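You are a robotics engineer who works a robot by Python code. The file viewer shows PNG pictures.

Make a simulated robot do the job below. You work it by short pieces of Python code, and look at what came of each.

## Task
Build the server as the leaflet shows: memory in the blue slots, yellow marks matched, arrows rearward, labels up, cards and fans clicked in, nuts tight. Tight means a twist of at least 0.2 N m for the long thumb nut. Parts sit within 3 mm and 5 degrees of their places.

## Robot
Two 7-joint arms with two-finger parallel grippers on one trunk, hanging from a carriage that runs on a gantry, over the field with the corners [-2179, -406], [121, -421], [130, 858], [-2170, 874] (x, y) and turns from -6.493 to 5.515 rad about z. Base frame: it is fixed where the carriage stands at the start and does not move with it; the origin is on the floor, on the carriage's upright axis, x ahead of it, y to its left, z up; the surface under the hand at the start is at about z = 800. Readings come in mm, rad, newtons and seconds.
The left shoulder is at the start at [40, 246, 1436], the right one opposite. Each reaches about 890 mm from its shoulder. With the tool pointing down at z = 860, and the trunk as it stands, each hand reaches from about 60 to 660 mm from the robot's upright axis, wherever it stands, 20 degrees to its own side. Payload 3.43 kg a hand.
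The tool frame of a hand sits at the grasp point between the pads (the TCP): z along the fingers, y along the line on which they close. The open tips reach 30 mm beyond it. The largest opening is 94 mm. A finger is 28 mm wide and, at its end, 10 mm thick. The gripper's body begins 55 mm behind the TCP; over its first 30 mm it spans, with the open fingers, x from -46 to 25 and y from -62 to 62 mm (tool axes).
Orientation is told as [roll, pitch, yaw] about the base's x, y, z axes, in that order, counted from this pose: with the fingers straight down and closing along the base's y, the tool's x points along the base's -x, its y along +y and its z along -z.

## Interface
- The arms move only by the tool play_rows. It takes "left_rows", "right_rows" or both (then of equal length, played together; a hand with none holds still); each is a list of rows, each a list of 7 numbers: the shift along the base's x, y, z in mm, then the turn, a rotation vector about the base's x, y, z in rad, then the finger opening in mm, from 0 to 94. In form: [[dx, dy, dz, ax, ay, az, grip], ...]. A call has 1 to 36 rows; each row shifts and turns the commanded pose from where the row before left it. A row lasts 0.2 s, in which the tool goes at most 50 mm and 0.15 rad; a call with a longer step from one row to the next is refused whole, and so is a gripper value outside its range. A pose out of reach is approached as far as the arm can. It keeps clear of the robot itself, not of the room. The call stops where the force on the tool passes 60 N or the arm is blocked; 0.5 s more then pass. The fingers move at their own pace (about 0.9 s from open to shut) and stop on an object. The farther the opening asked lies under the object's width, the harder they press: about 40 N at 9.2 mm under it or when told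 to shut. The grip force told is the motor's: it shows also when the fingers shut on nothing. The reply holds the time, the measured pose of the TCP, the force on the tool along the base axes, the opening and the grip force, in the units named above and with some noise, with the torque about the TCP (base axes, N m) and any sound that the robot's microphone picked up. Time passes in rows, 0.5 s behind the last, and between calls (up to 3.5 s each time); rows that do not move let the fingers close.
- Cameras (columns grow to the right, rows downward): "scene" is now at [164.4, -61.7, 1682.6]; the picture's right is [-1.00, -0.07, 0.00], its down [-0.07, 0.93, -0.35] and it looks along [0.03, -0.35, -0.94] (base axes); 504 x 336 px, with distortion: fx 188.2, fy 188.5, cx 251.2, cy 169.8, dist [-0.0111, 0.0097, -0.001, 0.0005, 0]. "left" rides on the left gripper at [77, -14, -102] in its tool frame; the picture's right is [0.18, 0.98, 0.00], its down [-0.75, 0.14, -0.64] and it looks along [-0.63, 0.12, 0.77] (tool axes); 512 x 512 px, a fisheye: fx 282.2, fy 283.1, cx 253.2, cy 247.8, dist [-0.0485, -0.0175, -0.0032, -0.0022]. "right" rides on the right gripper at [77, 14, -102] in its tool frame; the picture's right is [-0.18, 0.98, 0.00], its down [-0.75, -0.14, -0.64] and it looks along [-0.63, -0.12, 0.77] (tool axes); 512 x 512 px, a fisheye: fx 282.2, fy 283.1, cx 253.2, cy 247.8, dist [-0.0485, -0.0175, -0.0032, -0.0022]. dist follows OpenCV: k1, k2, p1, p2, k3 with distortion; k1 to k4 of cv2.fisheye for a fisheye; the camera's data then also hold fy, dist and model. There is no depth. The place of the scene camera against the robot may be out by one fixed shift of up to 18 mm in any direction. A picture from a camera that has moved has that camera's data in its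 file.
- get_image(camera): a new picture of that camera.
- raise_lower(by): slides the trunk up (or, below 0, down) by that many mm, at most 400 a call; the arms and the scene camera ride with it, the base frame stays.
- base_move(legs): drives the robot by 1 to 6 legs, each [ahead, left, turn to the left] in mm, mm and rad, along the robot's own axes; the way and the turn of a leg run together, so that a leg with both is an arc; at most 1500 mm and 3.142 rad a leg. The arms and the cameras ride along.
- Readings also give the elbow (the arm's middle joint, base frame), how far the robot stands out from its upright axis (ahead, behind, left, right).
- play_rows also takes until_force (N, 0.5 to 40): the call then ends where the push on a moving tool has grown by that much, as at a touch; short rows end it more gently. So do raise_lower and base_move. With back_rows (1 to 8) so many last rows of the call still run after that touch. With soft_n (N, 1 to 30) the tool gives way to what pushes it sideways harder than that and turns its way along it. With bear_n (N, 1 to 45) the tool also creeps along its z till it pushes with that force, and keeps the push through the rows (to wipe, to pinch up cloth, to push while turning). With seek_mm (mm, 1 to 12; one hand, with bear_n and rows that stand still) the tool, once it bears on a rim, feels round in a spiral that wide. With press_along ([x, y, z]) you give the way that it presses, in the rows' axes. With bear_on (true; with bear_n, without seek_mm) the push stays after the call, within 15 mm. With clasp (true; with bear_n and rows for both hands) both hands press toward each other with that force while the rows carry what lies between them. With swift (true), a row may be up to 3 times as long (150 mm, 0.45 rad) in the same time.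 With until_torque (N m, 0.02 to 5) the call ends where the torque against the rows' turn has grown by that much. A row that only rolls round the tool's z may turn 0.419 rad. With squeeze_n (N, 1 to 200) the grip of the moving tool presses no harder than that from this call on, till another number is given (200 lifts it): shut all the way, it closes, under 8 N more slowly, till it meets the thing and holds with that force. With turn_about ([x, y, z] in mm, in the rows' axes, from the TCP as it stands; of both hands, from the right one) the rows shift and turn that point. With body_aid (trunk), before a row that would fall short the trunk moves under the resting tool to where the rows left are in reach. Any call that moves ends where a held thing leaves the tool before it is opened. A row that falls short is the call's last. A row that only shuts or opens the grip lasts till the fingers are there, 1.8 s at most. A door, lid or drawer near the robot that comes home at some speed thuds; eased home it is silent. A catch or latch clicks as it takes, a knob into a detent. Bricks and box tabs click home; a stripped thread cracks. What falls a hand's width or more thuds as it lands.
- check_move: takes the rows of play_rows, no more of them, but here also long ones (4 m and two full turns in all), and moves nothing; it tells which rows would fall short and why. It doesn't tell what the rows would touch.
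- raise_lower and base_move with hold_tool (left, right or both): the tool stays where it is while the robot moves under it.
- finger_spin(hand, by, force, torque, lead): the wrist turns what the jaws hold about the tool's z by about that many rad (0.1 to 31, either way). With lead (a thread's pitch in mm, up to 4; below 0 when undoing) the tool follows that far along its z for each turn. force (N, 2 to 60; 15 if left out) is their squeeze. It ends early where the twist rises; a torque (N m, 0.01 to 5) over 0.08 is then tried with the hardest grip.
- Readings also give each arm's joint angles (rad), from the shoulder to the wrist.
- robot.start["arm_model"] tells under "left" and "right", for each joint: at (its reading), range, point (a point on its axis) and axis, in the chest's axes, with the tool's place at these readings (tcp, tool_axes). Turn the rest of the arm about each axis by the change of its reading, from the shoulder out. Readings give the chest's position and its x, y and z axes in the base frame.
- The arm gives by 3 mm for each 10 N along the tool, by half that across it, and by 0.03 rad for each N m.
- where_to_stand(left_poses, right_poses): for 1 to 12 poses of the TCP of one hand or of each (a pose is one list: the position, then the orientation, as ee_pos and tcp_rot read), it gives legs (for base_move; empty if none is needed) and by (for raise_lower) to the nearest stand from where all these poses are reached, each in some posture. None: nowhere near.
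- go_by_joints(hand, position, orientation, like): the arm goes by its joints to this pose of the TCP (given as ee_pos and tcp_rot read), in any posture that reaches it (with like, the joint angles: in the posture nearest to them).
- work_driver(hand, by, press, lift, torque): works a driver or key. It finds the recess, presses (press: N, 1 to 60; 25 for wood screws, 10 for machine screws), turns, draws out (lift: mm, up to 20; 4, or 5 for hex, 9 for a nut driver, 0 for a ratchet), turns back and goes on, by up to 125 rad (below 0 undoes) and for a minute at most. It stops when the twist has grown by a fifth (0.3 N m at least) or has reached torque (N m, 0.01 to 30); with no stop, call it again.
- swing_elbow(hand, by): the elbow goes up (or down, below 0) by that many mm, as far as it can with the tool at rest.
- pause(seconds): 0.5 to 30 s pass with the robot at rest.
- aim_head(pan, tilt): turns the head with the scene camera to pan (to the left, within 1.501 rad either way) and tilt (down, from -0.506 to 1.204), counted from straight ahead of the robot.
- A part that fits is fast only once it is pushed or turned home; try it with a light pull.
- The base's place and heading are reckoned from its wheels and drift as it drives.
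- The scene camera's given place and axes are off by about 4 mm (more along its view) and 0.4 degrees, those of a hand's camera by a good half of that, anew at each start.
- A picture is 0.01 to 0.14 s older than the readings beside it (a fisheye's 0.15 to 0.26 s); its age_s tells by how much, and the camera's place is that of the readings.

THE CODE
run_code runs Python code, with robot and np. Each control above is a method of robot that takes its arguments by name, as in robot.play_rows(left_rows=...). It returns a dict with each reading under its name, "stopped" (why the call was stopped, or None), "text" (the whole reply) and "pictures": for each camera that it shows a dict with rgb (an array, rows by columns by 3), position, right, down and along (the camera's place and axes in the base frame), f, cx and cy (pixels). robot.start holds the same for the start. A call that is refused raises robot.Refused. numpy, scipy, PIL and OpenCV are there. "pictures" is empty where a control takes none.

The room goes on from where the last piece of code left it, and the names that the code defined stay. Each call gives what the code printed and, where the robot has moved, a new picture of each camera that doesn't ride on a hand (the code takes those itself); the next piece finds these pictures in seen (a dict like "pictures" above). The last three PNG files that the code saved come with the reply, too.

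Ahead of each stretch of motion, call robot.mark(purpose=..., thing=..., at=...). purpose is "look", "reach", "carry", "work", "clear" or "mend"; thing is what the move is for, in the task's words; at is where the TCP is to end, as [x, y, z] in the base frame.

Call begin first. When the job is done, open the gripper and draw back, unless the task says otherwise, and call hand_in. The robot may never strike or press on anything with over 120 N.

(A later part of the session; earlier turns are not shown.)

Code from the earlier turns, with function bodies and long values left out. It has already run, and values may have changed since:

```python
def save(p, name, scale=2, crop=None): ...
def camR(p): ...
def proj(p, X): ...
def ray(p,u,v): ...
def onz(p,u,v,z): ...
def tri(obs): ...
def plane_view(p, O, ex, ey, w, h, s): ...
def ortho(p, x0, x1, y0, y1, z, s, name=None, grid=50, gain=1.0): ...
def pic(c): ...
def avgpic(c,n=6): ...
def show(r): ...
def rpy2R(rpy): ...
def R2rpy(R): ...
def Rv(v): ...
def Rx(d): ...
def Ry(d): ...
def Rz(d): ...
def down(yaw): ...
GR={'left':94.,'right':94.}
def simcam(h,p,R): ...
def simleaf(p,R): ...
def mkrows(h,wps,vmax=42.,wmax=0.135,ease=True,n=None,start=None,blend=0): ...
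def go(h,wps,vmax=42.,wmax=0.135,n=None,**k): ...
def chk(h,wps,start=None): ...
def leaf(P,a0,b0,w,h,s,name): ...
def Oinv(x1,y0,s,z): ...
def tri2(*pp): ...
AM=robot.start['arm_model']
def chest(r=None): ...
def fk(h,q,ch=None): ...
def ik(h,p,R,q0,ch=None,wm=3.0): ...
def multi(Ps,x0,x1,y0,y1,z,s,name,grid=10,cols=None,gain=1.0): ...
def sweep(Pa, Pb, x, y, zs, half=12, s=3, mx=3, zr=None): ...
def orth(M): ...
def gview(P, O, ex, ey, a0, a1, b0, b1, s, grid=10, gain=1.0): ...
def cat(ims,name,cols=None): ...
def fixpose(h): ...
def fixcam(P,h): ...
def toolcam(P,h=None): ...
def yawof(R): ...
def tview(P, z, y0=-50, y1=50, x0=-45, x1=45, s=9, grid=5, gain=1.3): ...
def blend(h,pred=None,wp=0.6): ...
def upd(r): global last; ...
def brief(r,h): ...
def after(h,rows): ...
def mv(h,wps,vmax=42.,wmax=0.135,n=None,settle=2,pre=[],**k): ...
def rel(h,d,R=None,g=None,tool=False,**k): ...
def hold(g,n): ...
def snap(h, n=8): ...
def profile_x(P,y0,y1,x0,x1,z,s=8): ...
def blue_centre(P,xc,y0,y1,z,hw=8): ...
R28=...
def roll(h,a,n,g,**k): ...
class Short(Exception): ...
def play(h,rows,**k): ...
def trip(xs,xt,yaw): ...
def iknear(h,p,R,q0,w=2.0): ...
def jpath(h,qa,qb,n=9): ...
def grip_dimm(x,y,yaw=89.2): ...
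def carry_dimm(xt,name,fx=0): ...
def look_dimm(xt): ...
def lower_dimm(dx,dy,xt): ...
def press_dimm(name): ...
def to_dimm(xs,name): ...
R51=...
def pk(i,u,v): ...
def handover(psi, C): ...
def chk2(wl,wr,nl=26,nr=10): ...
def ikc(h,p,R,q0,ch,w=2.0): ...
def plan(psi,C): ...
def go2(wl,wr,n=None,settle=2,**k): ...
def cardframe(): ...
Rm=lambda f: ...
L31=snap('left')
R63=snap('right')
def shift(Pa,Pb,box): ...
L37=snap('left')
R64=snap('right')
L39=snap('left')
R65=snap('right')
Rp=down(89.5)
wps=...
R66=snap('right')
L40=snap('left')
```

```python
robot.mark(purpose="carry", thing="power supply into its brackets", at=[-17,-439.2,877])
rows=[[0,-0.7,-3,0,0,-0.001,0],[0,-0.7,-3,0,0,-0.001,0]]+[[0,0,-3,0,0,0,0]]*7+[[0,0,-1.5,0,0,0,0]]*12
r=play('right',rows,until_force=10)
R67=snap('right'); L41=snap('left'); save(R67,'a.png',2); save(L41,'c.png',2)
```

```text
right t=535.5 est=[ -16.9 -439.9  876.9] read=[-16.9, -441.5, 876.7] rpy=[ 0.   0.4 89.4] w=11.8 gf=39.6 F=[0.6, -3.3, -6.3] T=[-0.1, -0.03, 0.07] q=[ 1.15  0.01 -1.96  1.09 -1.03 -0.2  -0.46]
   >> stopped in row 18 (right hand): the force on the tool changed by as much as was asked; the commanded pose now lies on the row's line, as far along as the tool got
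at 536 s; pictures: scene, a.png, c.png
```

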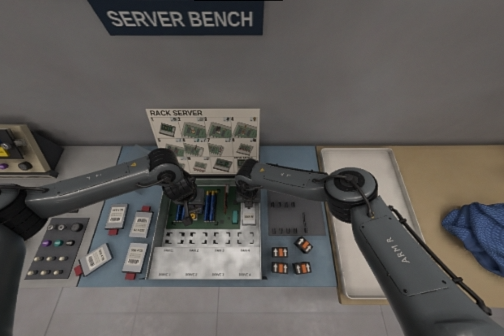

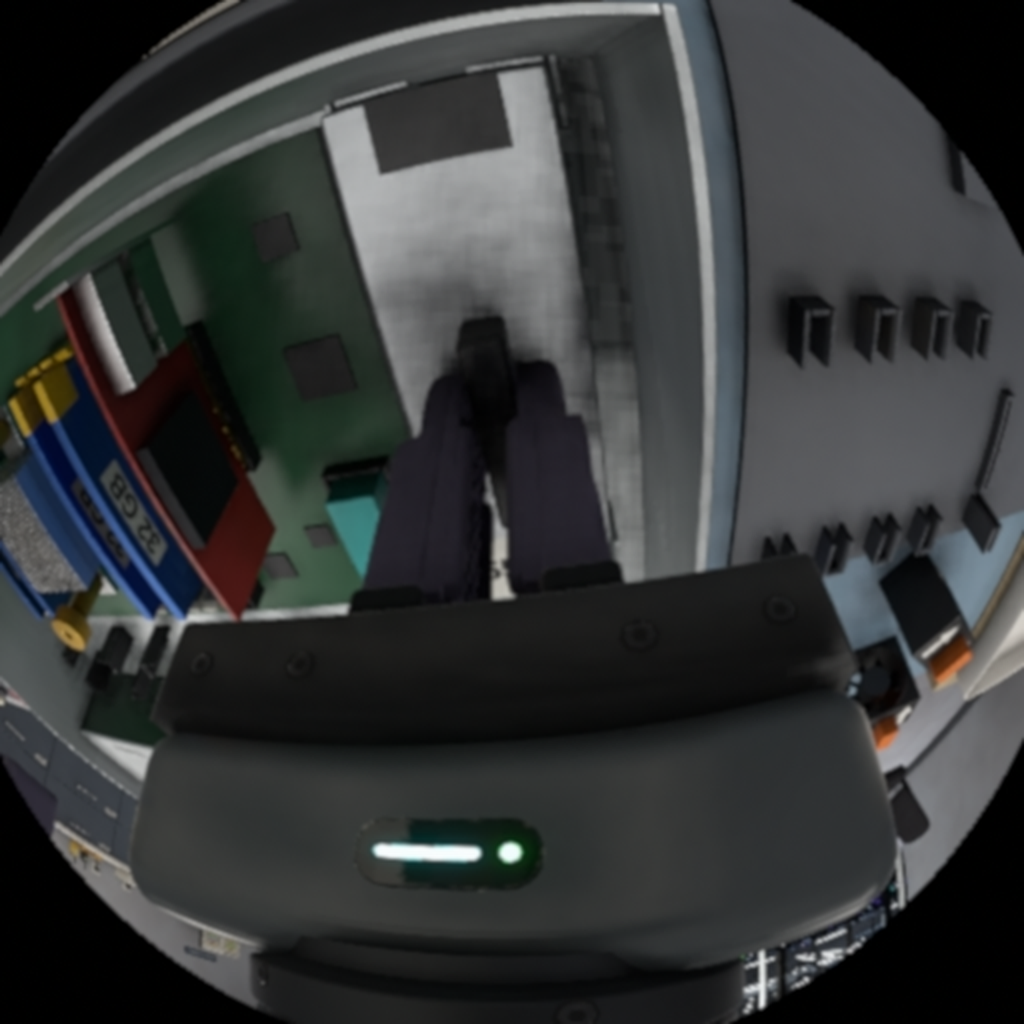

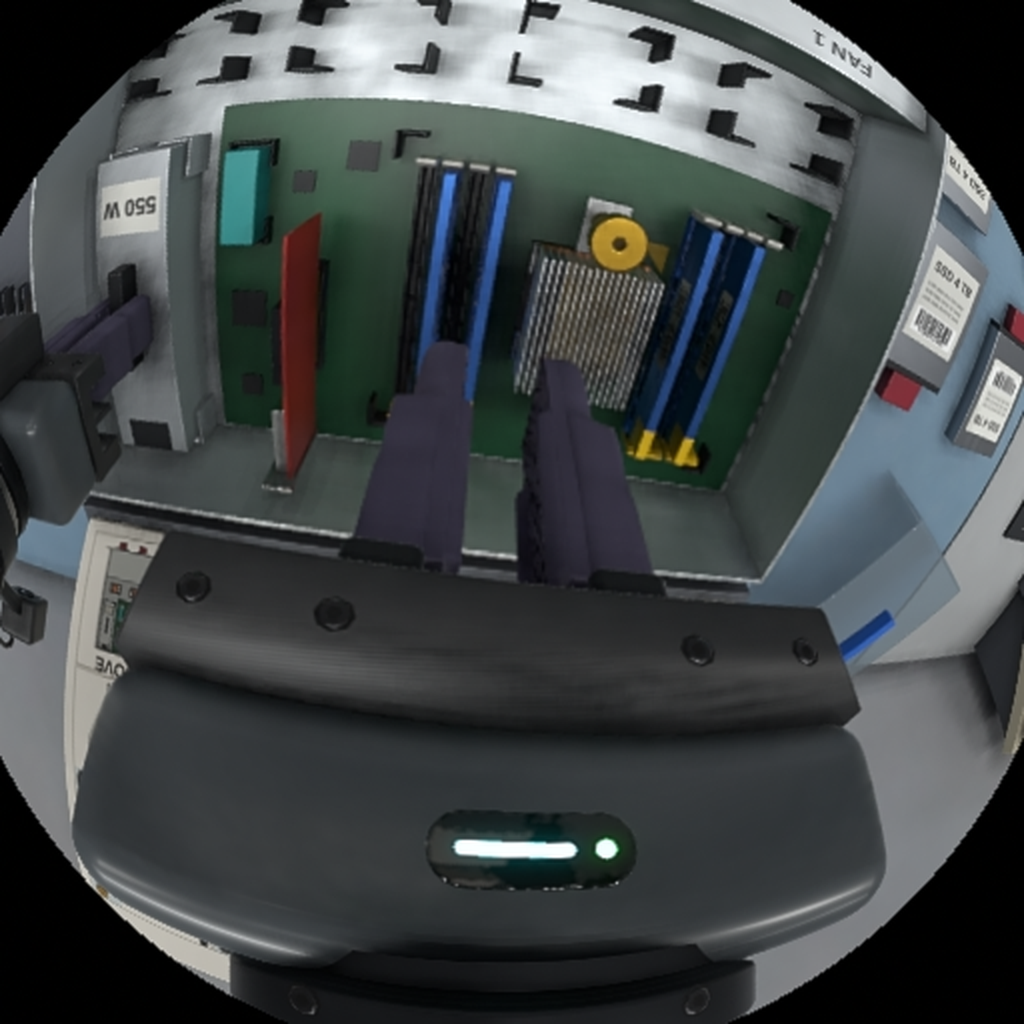

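```python
robot.mark(purpose="work", thing="press the power supply home", at=[-17,-439.5,876])
r=play('right',[[0,0,-1.2,0,0,0,0]]*10,until_force=25)
R68=snap('right')
multi([R64,R65,R63],-290,-90,-310,-140,854,3.3,'a.png',grid=10,gain=1.3,cols=2)
multi([R64,R65,R63],-290,-90,-310,-140,873,3.3,'b.png',grid=10,gain=1.3,cols=2)
```

```text
right t=537.7 est=[ -16.7 -440.   876.9] read=[-16.6, -441.6, 876.7] rpy=[ 0.1  0.3 89.5] w=11.8 gf=40.4 F=[-1.4, -3.6, -5.7] T=[-0.07, 0.07, 0.03] q=[ 1.15  0.01 -1.96  1.09 -1.03 -0.2  -0.46]
   >> stopped in row 8 (right hand): the force on the tool changed by as much as was asked; the commanded pose now lies on the row's line, as far along as the tool got
at 538 s; pictures: scene, a.png, b.png
```

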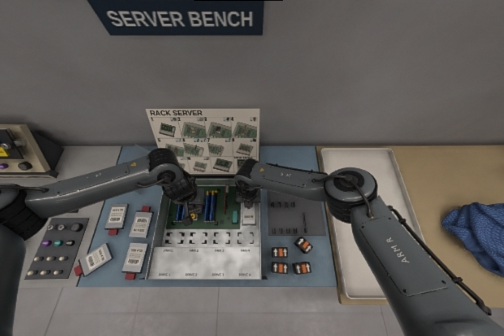

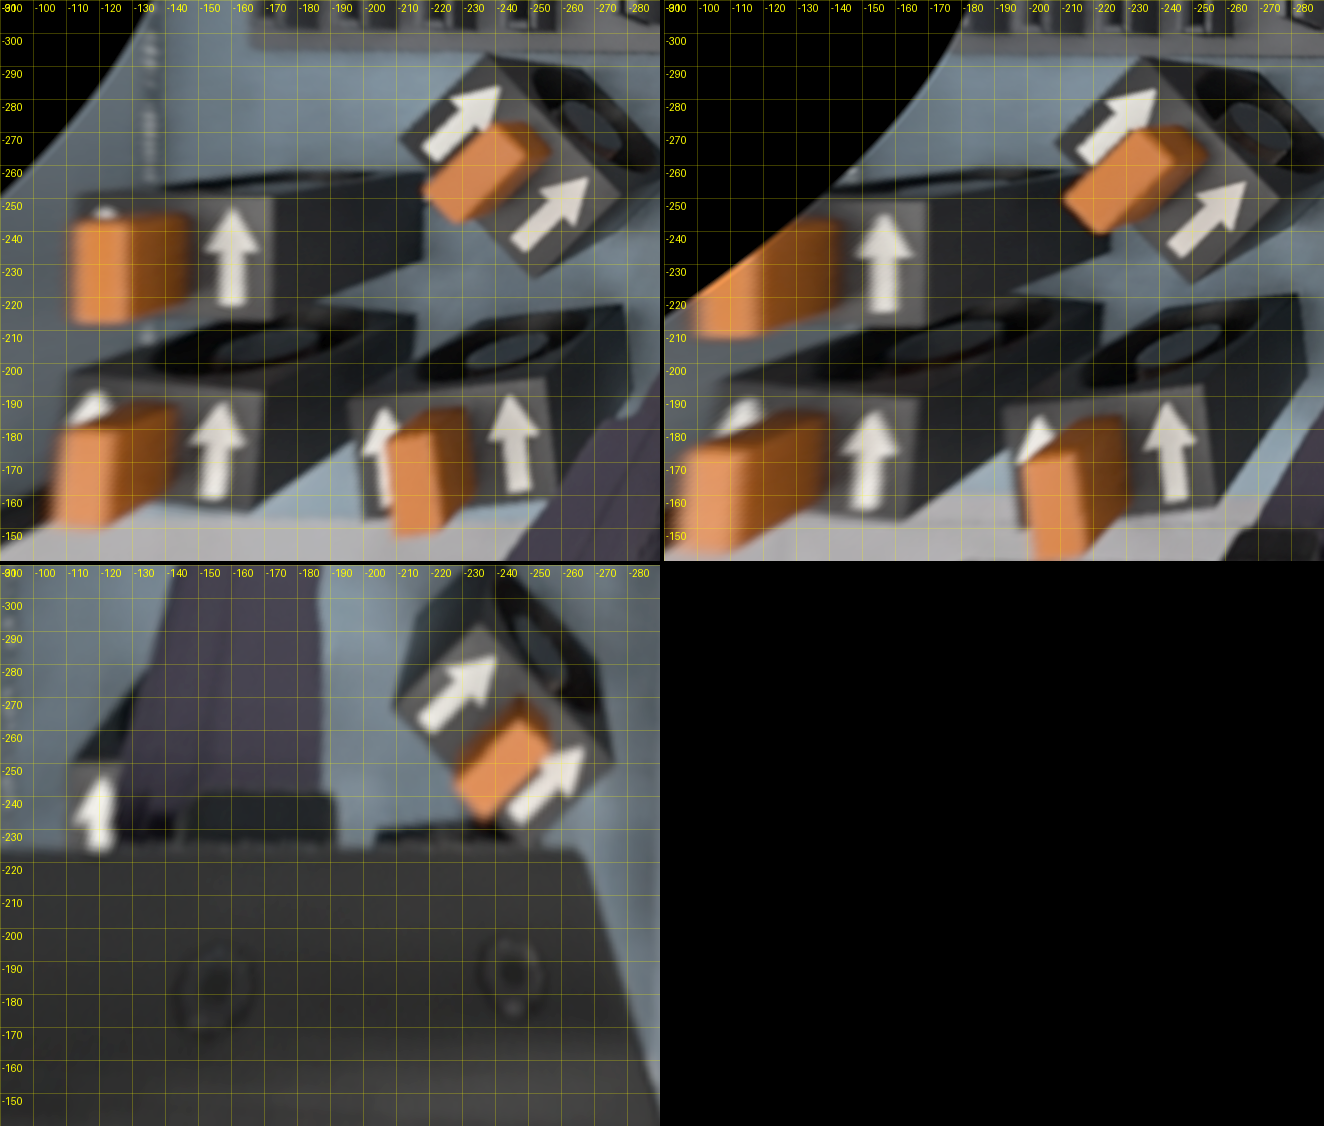

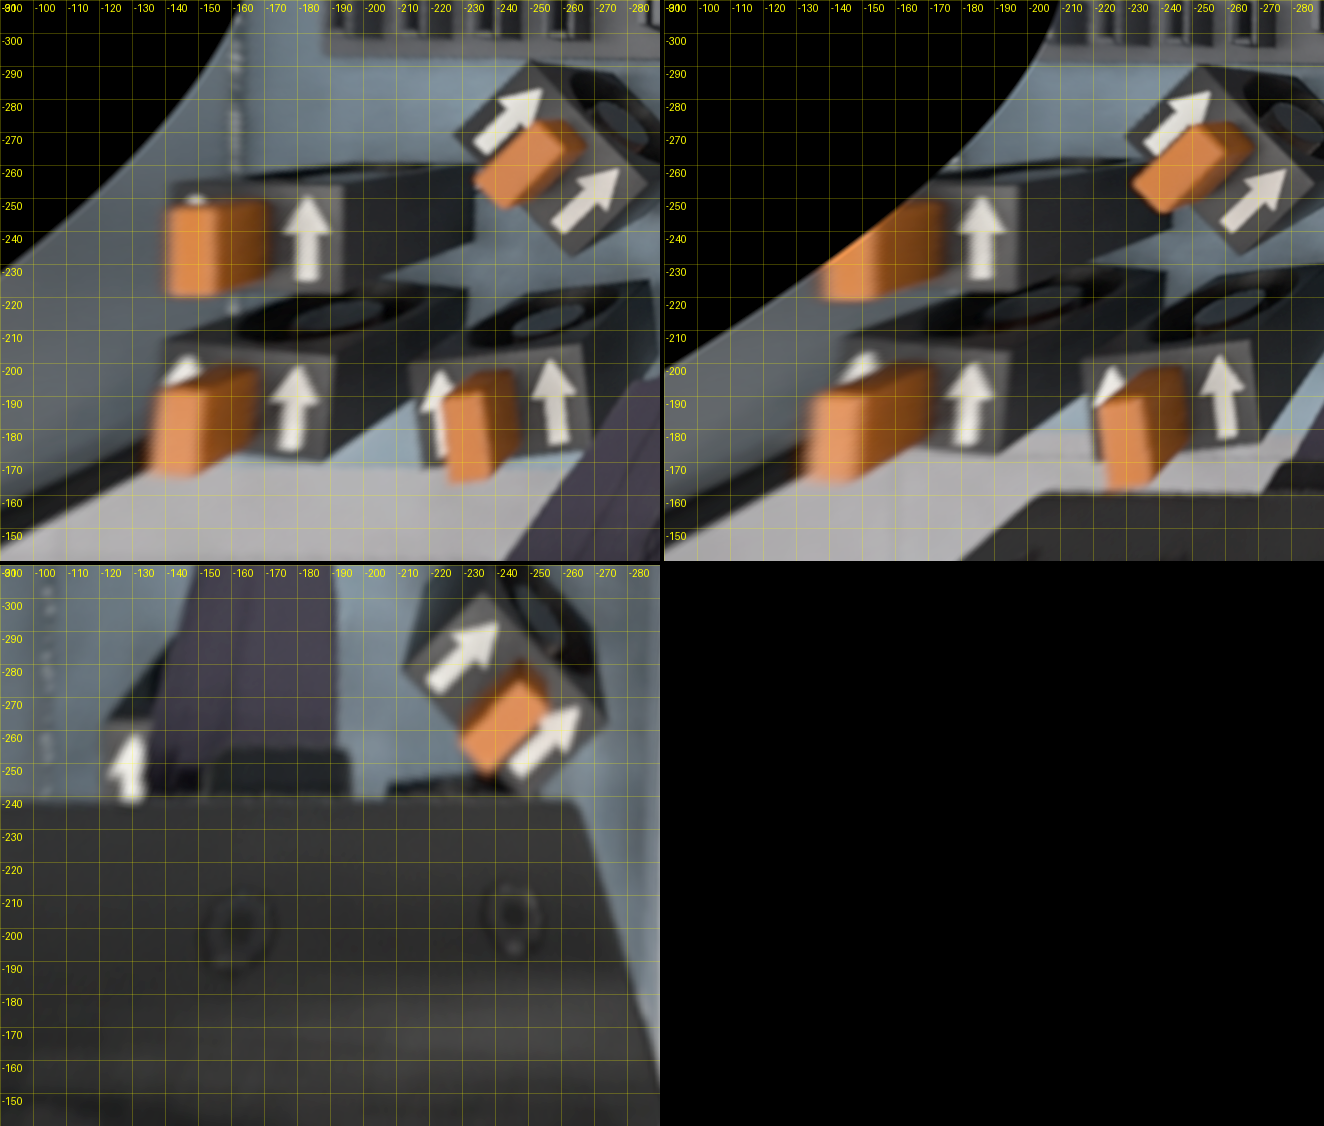

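```python
multi([L41],-70,370,-335,-245,805,3.4,'a.png',grid=10,gain=1.2)
multi([L41,R28,R51],-70,370,-335,-245,820,3.4,'b.png',grid=10,gain=1.2,cols=1)
RA=down(90-44); RB=down(96); R0_=down(89.5)
print('A'); chk('right',[([-17,-440,930],None,24),([-60,-400,965],None,24),([-242.5,-258.5,950],RA,30),([-242.5,-258.5,886],RA,30)])
print('A->3'); chk('right',[([-17,-440,930],None,24),([-242.5,-258.5,950],RA,30),([-242.5,-258.5,886],RA,30),([-242.5,-258.5,990],RA,30),([95,-290,990],R0_,30),([95,-290,888],R0_,30)])
print('B'); chk('right',[([-17,-440,930],None,24),([-227,-174,950],RB,30),([-227,-174,886],RB,30),([-227,-174,990],RB,30),([-15,-290,990],R0_,30),([-15,-290,888],R0_,30)])
```

```text
A
every row is in reach
A->3
every row is in reach
B
every row is in reach
at 538 s; pictures: scene, a.png, b.png
```

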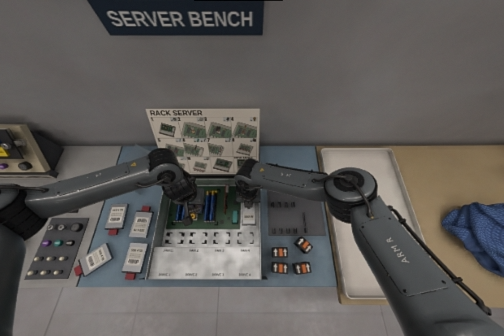

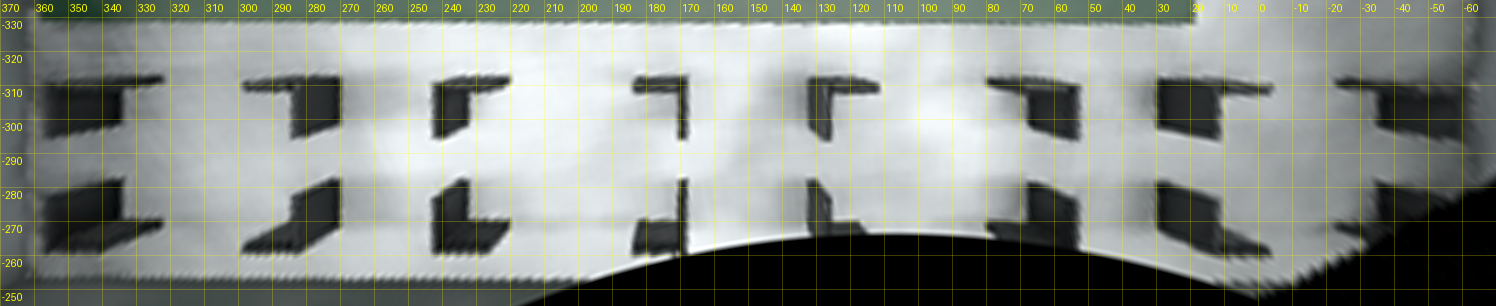

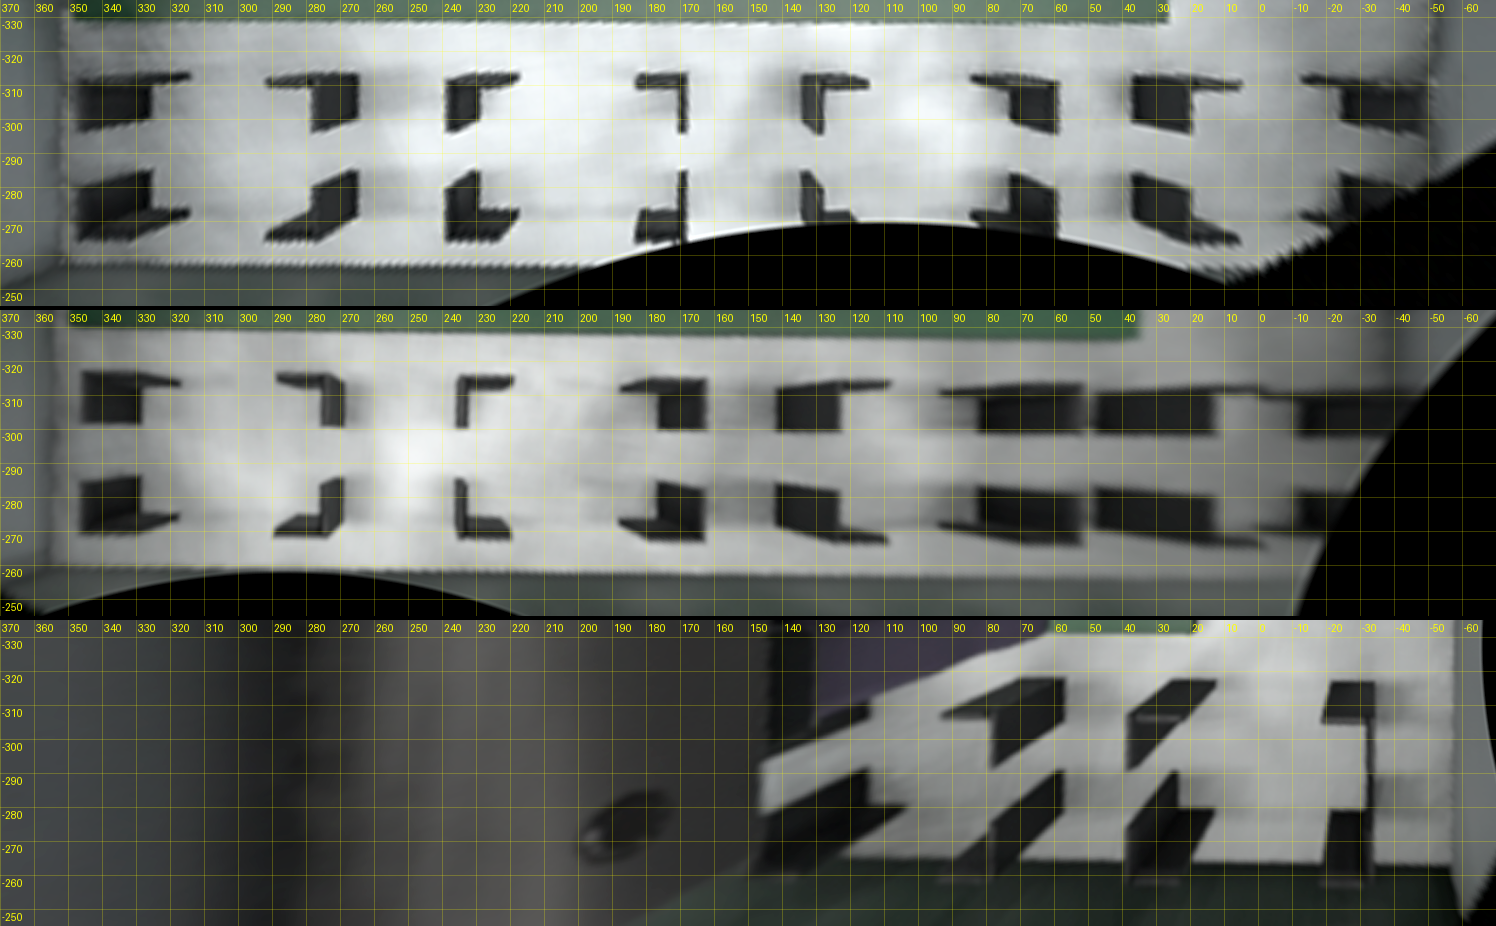

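```python
print(np.round(AM['left']['range'],2))
wr=[([-17,-440,935],None,24),([-60,-430,975],None,24),([-370,-290,990],down(60),30)]
for yaw in (-90.5,):
    Rl=down(yaw)
    for tgt,seat in [((-141,-232),303),((-137,-175),201.5),((-137,-175),303)]:
        print(yaw,tgt); chk2([([-100,-260,990],Rl,30),([*tgt,950],Rl,30),([*tgt,886],Rl,30),([*tgt,990],Rl,30),([seat,-290,990],Rl,30),([seat,-290,890],Rl,30)],wr,nl=26,nr=10)
```

```text
[[-1.15  2.97]
 [-0.4   2.57]
 [-2.57  2.57]
 [ 0.03  2.51]
 [-1.47  1.47]
 [-2.01  2.01]
 [-3.    3.  ]]
-90.5 (-141, -232)
   left hand would fall short: row 15, 16, 17, 18, 19, 20, 21, 22, 23, 24, 25, 26, 27, 28, 29 (row 15: joint 5, 7 at its end (1 is at the shoulder); short by 47.0 mm and 0.017 rad; another posture of the arm reaches the last pose; with body_aid the robot looks fo
-90.5 (-137, -175)
   left hand would fall short: row 15, 16, 17, 18, 19, 20, 21, 22, 23, 24, 25, 26, 27, 28, 29, 30, 31 (row 15: joint 5, 7 at its end (1 is at the shoulder); short by 40.0 mm and 0.0 rad; another posture of the arm reaches the last pose; with body_aid the robot lo
-90.5 (-137, -175)
   left hand would fall short: row 14, 15, 16, 17, 18, 19, 20, 21, 22, 23, 24, 25, 26, 27, 28, 29, 30 (row 14: joint 5, 7 at its end (1 is at the shoulder); short by 11.0 mm and 0.0 rad; another posture of the arm reaches the last pose; with body_aid the robot lo
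at 538 s; pictures: scene
```

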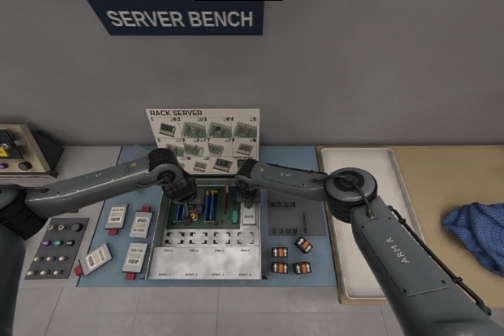

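```python
for mid in (0,180):
    Rl=down(89.5)
    for tgt,seat in [((-141,-232),303),((-137,-175),201.5)]:
        print(mid,tgt); 
        a=mkrows('left',[([60,-380,1000],down(mid),30),([-100,-260,990],Rl,30),([*tgt,950],Rl,30),([*tgt,886],Rl,30),([*tgt,990],Rl,30),([seat,-290,990],Rl,30),([seat,-290,890],Rl,30)],n=31)
        b=mkrows('right',wr,n=5)
        r=robot.check_move(left_rows=hold(18,5)+a,right_rows=b+hold(30,31)); print(r['text'][:400])
```

```text
0 (-141, -232)
left hand would fall short: row 8, 9, 10, 11, 12, 13, 14, 15, 16, 17, 18, 19, 20, 21, 22, 23, 24, 25, 26, 27, 28, 29, 30, 31, 32, 33, 34, 35, 36 (row 8: joint 5, 7 at its end (1 is at the shoulder); short by 10.0 mm and 0.105 rad; another posture of the arm reaches the last pose; with body_aid the robot looks for a place from which the rows are in reach)
0 (-137, -175)
left hand would fall short: row 8, 9, 10, 11, 12, 13, 14, 15, 16, 17, 18, 19, 20, 21, 22, 23, 24, 25, 26, 27, 28, 29, 30, 31, 32, 33, 34, 35, 36 (row 8: joint 5, 7 at its end (1 is at the shoulder); short by 9.0 mm and 0.087 rad; another posture of the arm reaches the last pose; with body_aid the robot looks for a place from which the rows are in reach)
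180 (-141, -232)
every row is in reach
180 (-137, -175)
every row is in reach
at 538 s; pictures: scene
```

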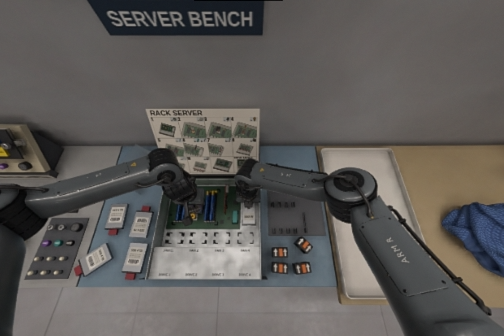

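```python
robot.mark(purpose="clear", thing="power supply", at=[-17,-440,935])
r=play('right',hold(24,1))
def gorows(a,b,settle=2,**k):
    n=max(len(a),len(b)); ga=a[-1][6] if a else GR['left']; gb=b[-1][6] if b else GR['right']
    a=list(a)+hold(ga,n-len(a)+settle); b=list(b)+hold(gb,n-len(b)+settle)
    c=robot.check_move(left_rows=a,right_rows=b)
    if 'every row' not in c['text']: print(c['text']); raise Short('plan')
    pl_,pr_=after('left',a),after('right',b)
    r=upd(robot.play_rows(left_rows=a,right_rows=b,**k)); GR['left']=a[-1][6]; GR['right']=b[-1][6]
    blend('left',pl_); blend('right',pr_); brief(r,'left'); brief(r,'right')
    if r['stopped'] or 'out of reach' in r['text']: raise Short('stopped')
    return r
Rl=down(89.5)
b=mkrows('right',[([-17,-440,930],None,24),([-50,-432,970],None,24),([-365,-300,985],down(46),30)])
a=hold(18,2)+mkrows('left',[([70,-360,1005],down(180),30),([-115,-255,985],Rl,30),([-141,-232,945],Rl,30),([-141,-232,918],Rl,30)])
print(len(a),len(b))
robot.mark(purpose="reach", thing="first fan (left hand)", at=[-141,-232,918])
gorows(a,b)
L42=snap('left'); R69=snap('right'); save(L42,'a.png',2); save(R69,'c.png',2)
multi([L42],-190,-90,-270,-150,870,6,'b.png',grid=5,gain=1.3)
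```

```text
right t=538.5 est=[ -16.8 -439.3  876.4] read=[-17.1, -440.3, 875.6] rpy=[ 0.1  0.  89.6] w=23.7 gf=0.0 F=[0.9, 0.3, 0.2] T=[0.02, 0.0, -0.01] q=[ 1.15  0.01 -1.96  1.08 -1.03 -0.19 -0.47]
29 12
left t=545.1 est=[-139.4 -231.9  918. ] read=[-137.9, -231.3, 918.2] rpy=[ 0.   0.1 89.3] w=29.9 gf=0.0 F=[-0.5, -0.2, -0.5] T=[0.03, -0.01, 0.02] q=[ 1.15 -0.28 -2.07  1.47 -1.16 -0.36  0.2 ]
right t=545.1 est=[-365.2 -299.4  985.1] read=[-366.5, -299.6, 985.2] rpy=[-0.   0.1 46. ] w=29.5 gf=0.0 F=[-0.2, 0.0, 0.2] T=[0.01, 0.03, 0.01] q=[ 1.25  1.25 -1.9   2.1  -1.05 -0.4  -0.04]
at 545 s; pictures: scene, a.png, c.png, b.png
```

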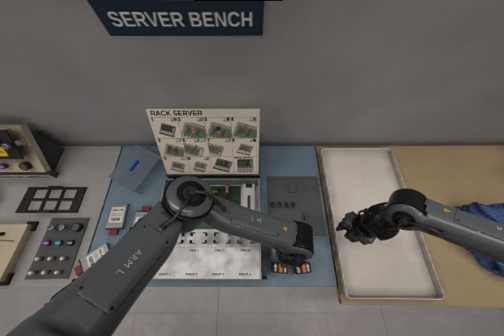

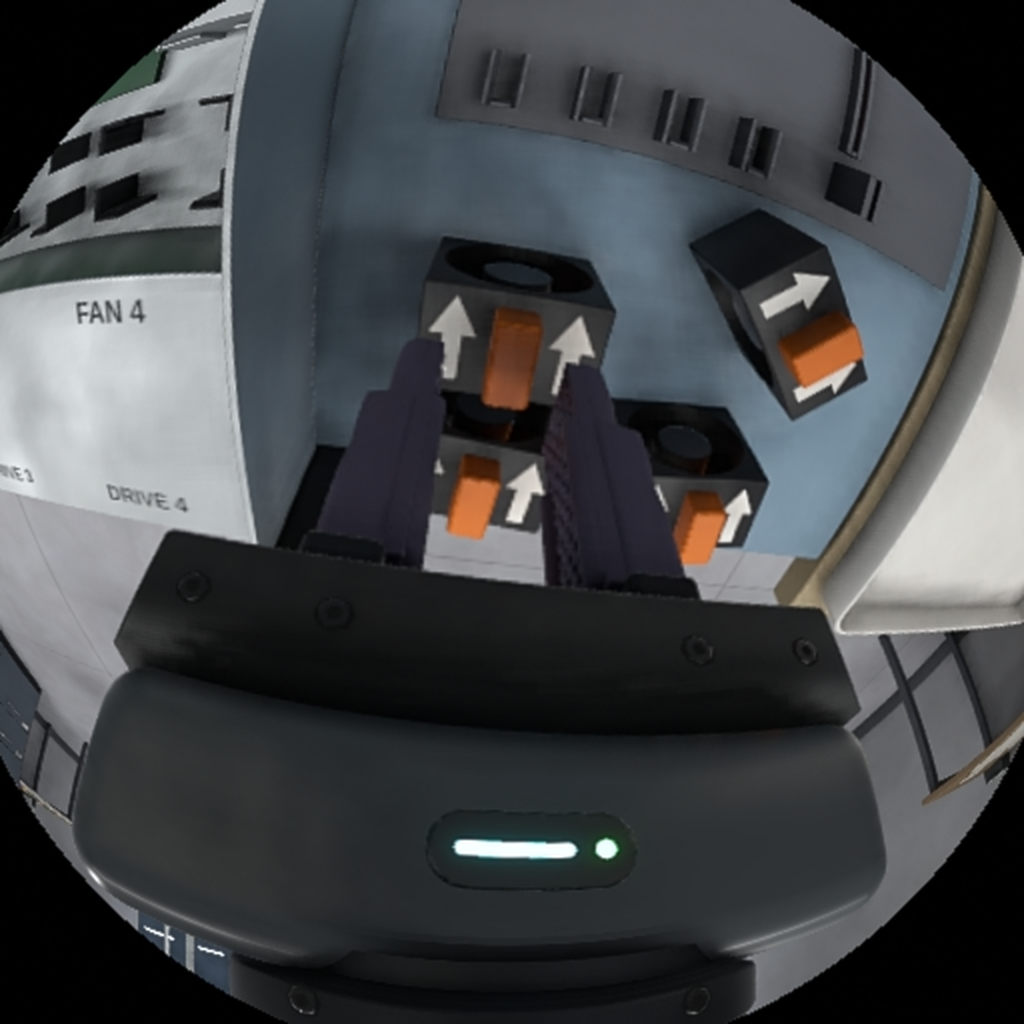

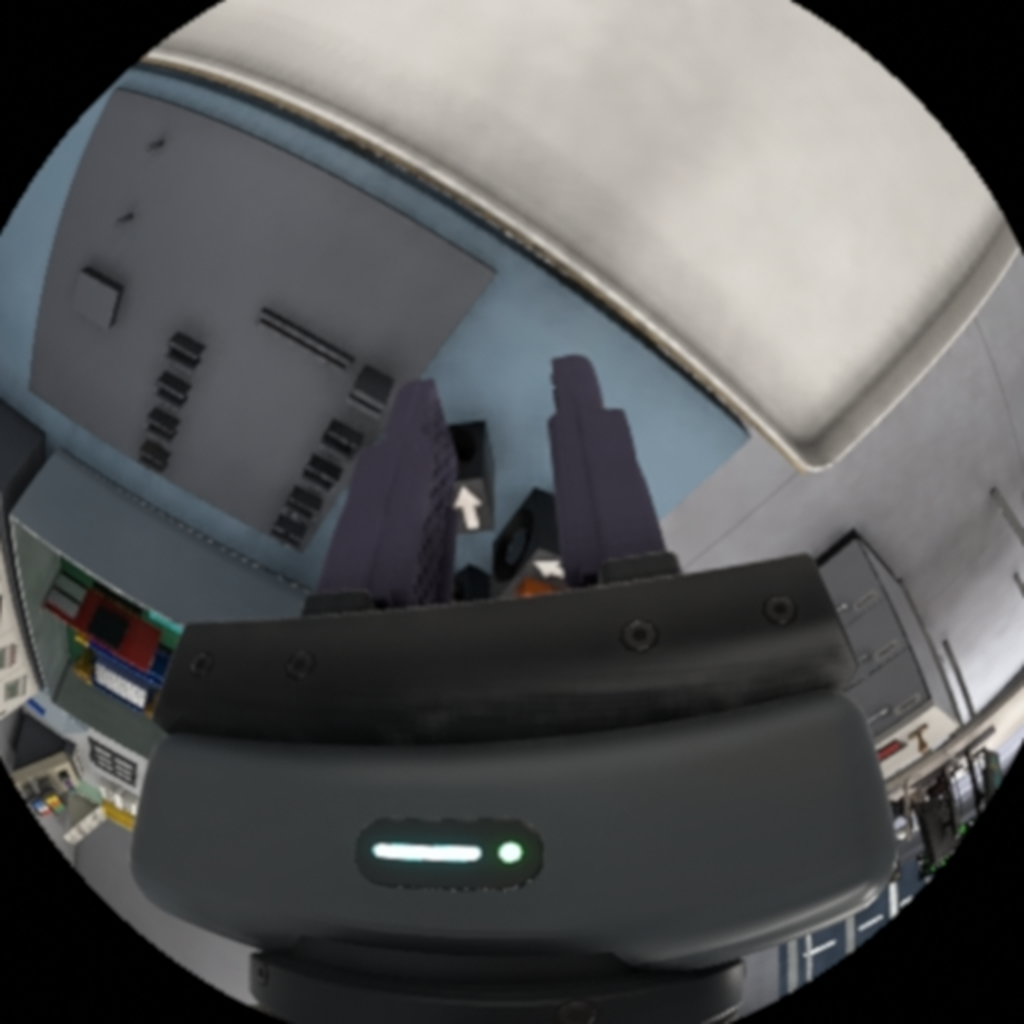

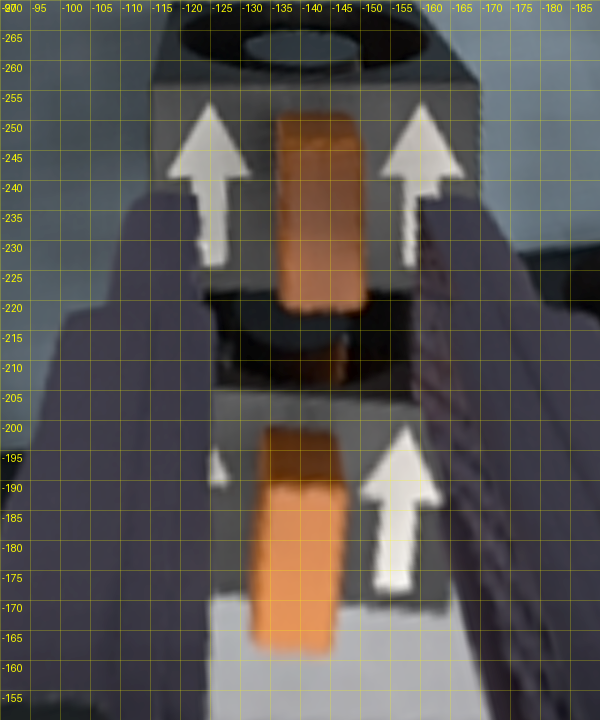

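```python
wps=[([-143.8,-232.5,902],down(90.2),26),([-143.8,-232.5,887.3],None,26)]
chk('left',wps)
r=mv('left',wps,vmax=14,settle=1)
r=play('left',hold(0,1))
r=play('left',hold(0,1))
L43=snap('left'); save(L43,'a.png',2)
tview(L43,31.5,-45,45,-40,40,s=9,grid=5,gain=1.4).save('b.png')
```

```text
every row is in reach
left t=546.3 est=[-143.8 -232.3  887.5] read=[-145.7, -231.4, 888.4] rpy=[ 0.   0.  90.2] w=25.8 gf=0.0 F=[-0.1, -0.6, 1.7] T=[-0.01, -0.06, 0.03] q=[ 1.03 -0.28 -2.04  1.34 -1.15 -0.43  0.09]
left t=547.0 est=[-143.4 -232.6  888. ] read=[-143.6, -232.3, 888.9] rpy=[-0.1 -0.  90.2] w=13.2 gf=40.2 F=[0.2, 0.4, 3.5] T=[0.01, -0.13, 0.0] q=[ 1.03 -0.28 -2.04  1.34 -1.16 -0.43  0.08]
left t=547.3 est=[-143.2 -232.8  888.2] read=[-143.6, -232.3, 888.9] rpy=[-0.1 -0.  90.2] w=13.2 gf=40.3 F=[-0.4, -0.4, 3.3] T=[0.0, -0.12, -0.01] q=[ 1.03 -0.28 -2.04  1.34 -1.16 -0.43  0.08]
at 547 s; pictures: scene, a.png, b.png
```

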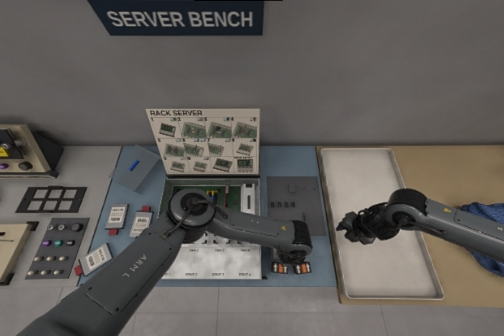

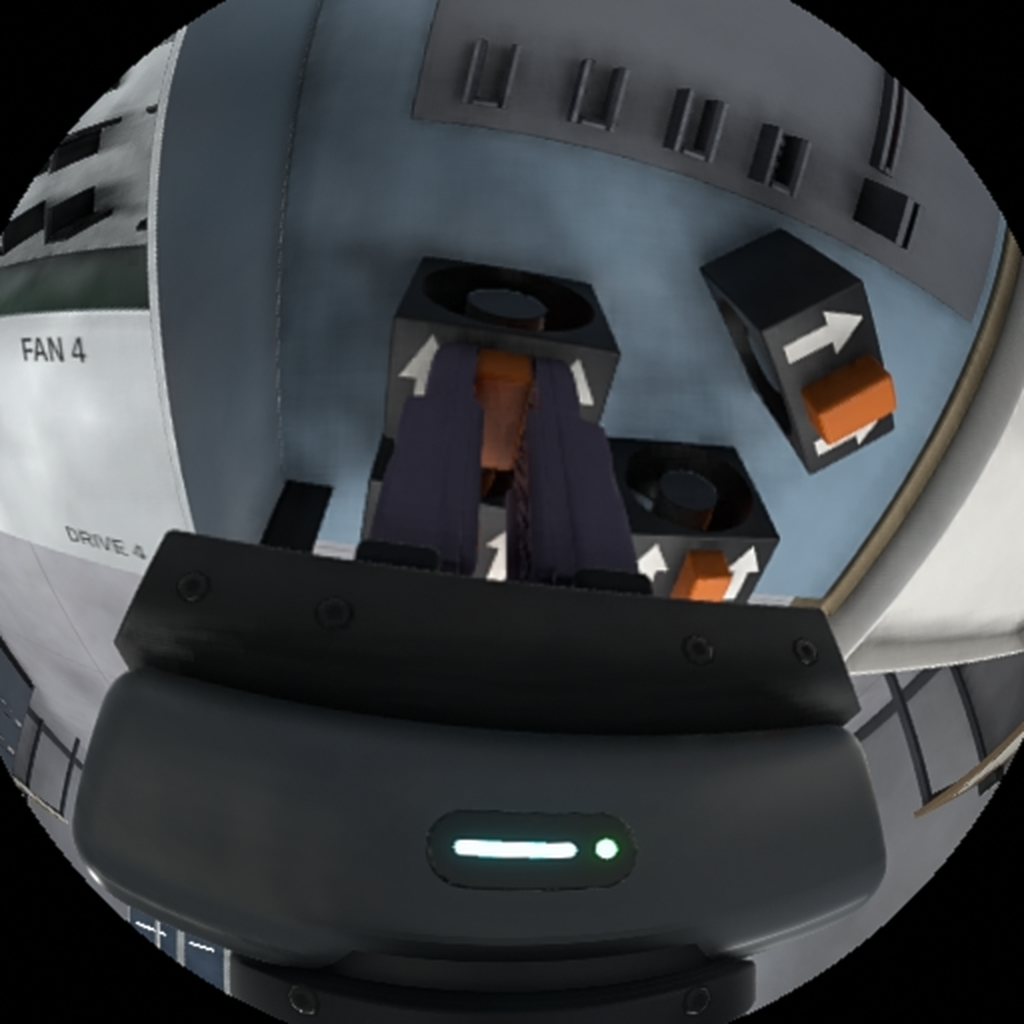

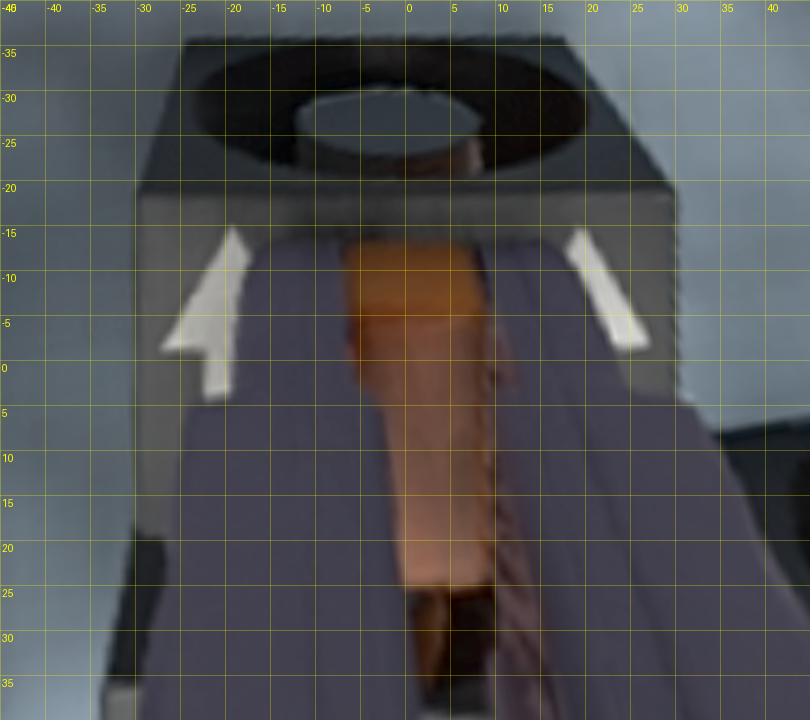

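```python
robot.mark(purpose="carry", thing="fan to seat FAN 1", at=[303,-290,930])
Rl=down(89.6)
wps=[([-143,-233,925],None,0),([-138,-240,975],None,0),([-100,-255,998],Rl,0),([250,-290,985],Rl,0),([300,-290,965],Rl,0),([302.5,-290,950],Rl,0),([302.5,-290,932],Rl,0)]
chk('left',wps)
r=mv('left',wps,vmax=38,settle=2)
L44=snap('left'); save(L44,'a.png',2)
multi([L44],250,360,-335,-255,834,8,'b.png',grid=5,gain=1.4)
```

```text
every row is in reach
left t=551.3 est=[ 302.8 -290.2  931.9] read=[302.6, -290.1, 931.2] rpy=[ 0.2  0.1 89.6] w=13.2 gf=39.5 F=[-0.5, 0.0, -1.4] T=[0.0, 0.0, 0.0] q=[ 1.31  1.09 -2.17  2.04 -0.83 -0.45 -0.76]
at 551 s; pictures: scene, a.png, b.png
```

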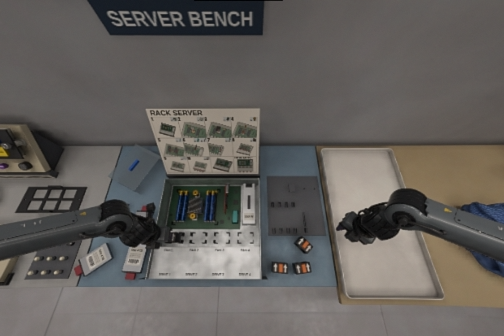

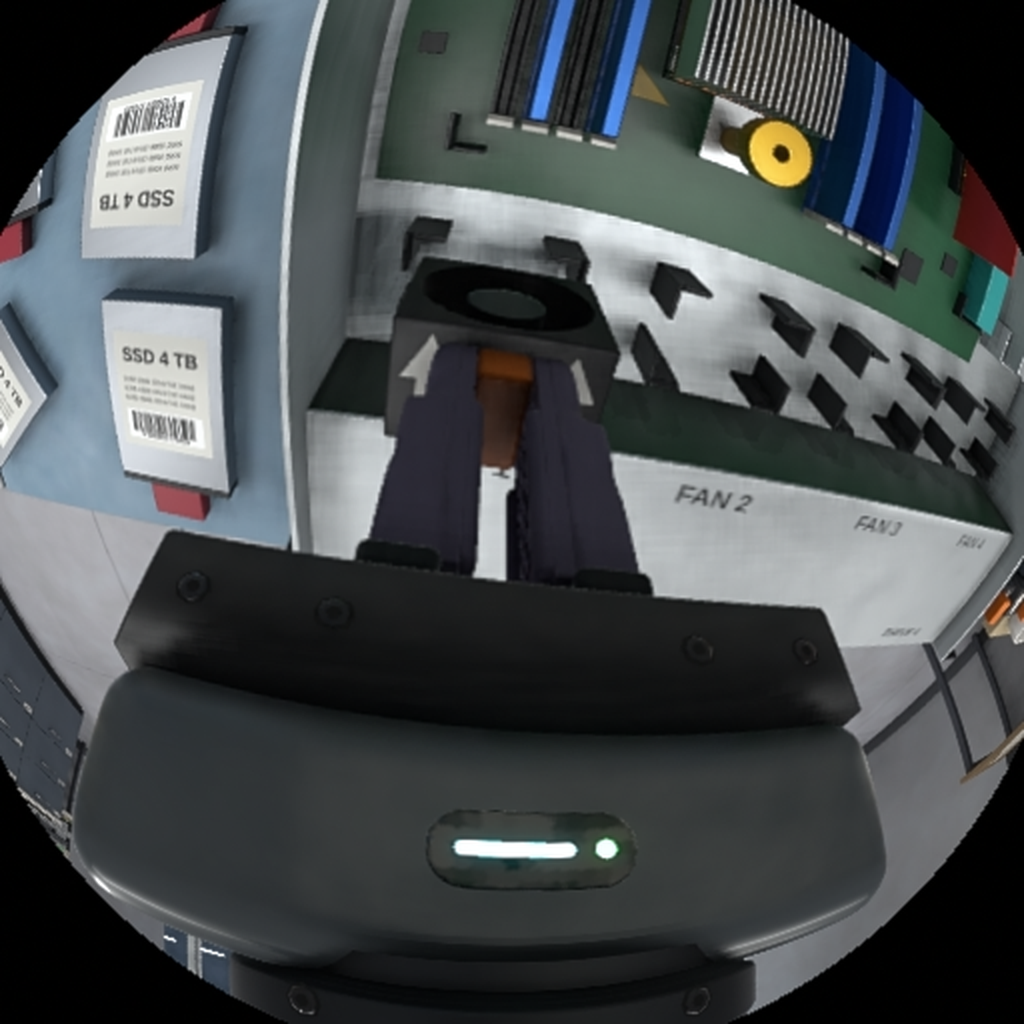

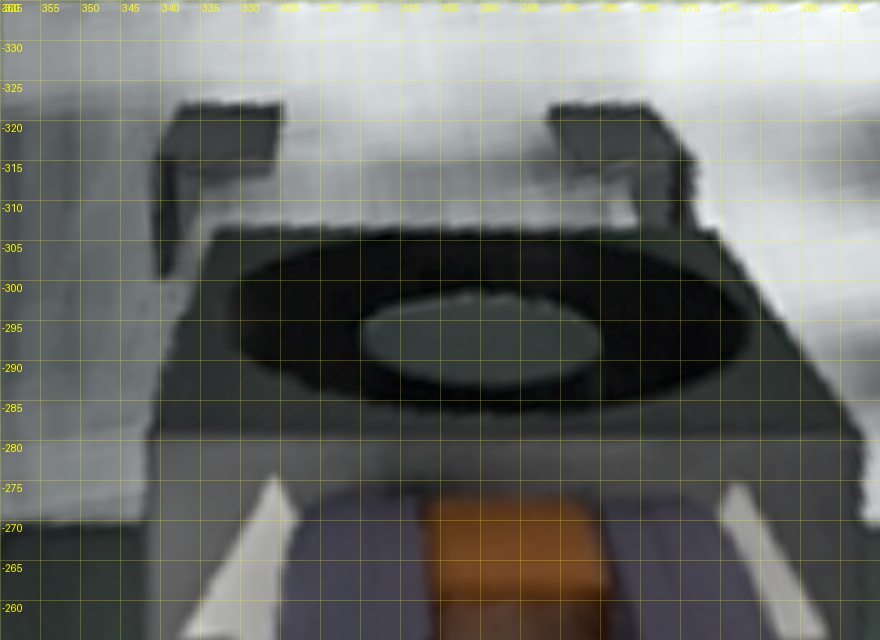

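```python
multi([L44],130,370,-345,-255,805,6,'b.png',grid=5,gain=1.3)
```

```text
at 551 s; pictures: b.png
```

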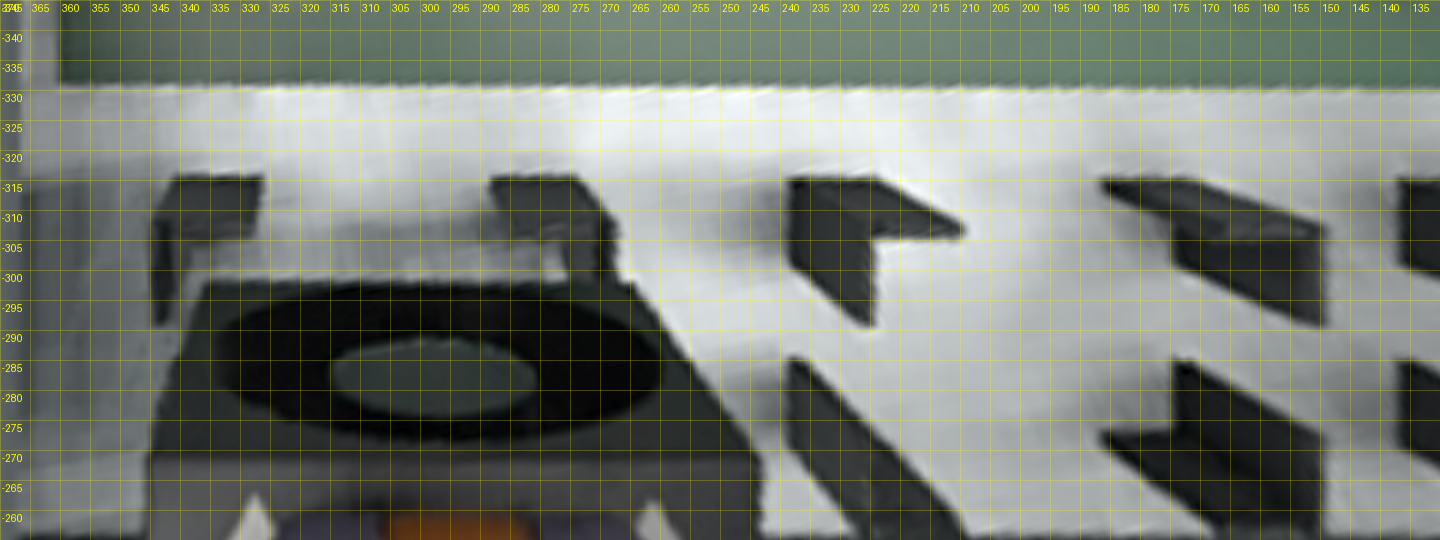

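```python
robot.mark(purpose="carry", thing="fan into seat FAN 1", at=[307.3,-293.4,892.5])
r=mv('left',[([307.3,-293.4,927],down(89.8),0)],settle=1,n=2)
r=play('left',[[0,0,-3.5,0,0,0,0]]*8+[[0,0,-1.5,0,0,0,0]]*7,until_force=8)
L45=snap('left'); save(L45,'a.png',2)
```

```text
left t=552.3 est=[ 307.  -293.7  926.7] read=[305.3, -294.0, 926.2] rpy=[-0.1 -0.1 89.8] w=13.2 gf=39.4 F=[-0.2, 0.8, -1.7] T=[0.04, -0.01, 0.01] q=[ 1.3   1.08 -2.17  2.01 -0.83 -0.44 -0.77]
left t=555.7 est=[ 306.4 -293.6  892.3] read=[305.5, -293.5, 893.5] rpy=[-0.  -0.2 89.7] w=13.2 gf=39.6 F=[-0.3, 1.9, -2.2] T=[-0.07, 0.03, -0.01] q=[ 1.18  1.04 -2.12  1.92 -0.76 -0.45 -0.83]
   >> heard: snap | stopped in row 15 (left hand): the force on the tool changed by as much as was asked; the commanded pose now lies on the row's line, as far along as the tool got
at 556 s; pictures: scene, a.png
```

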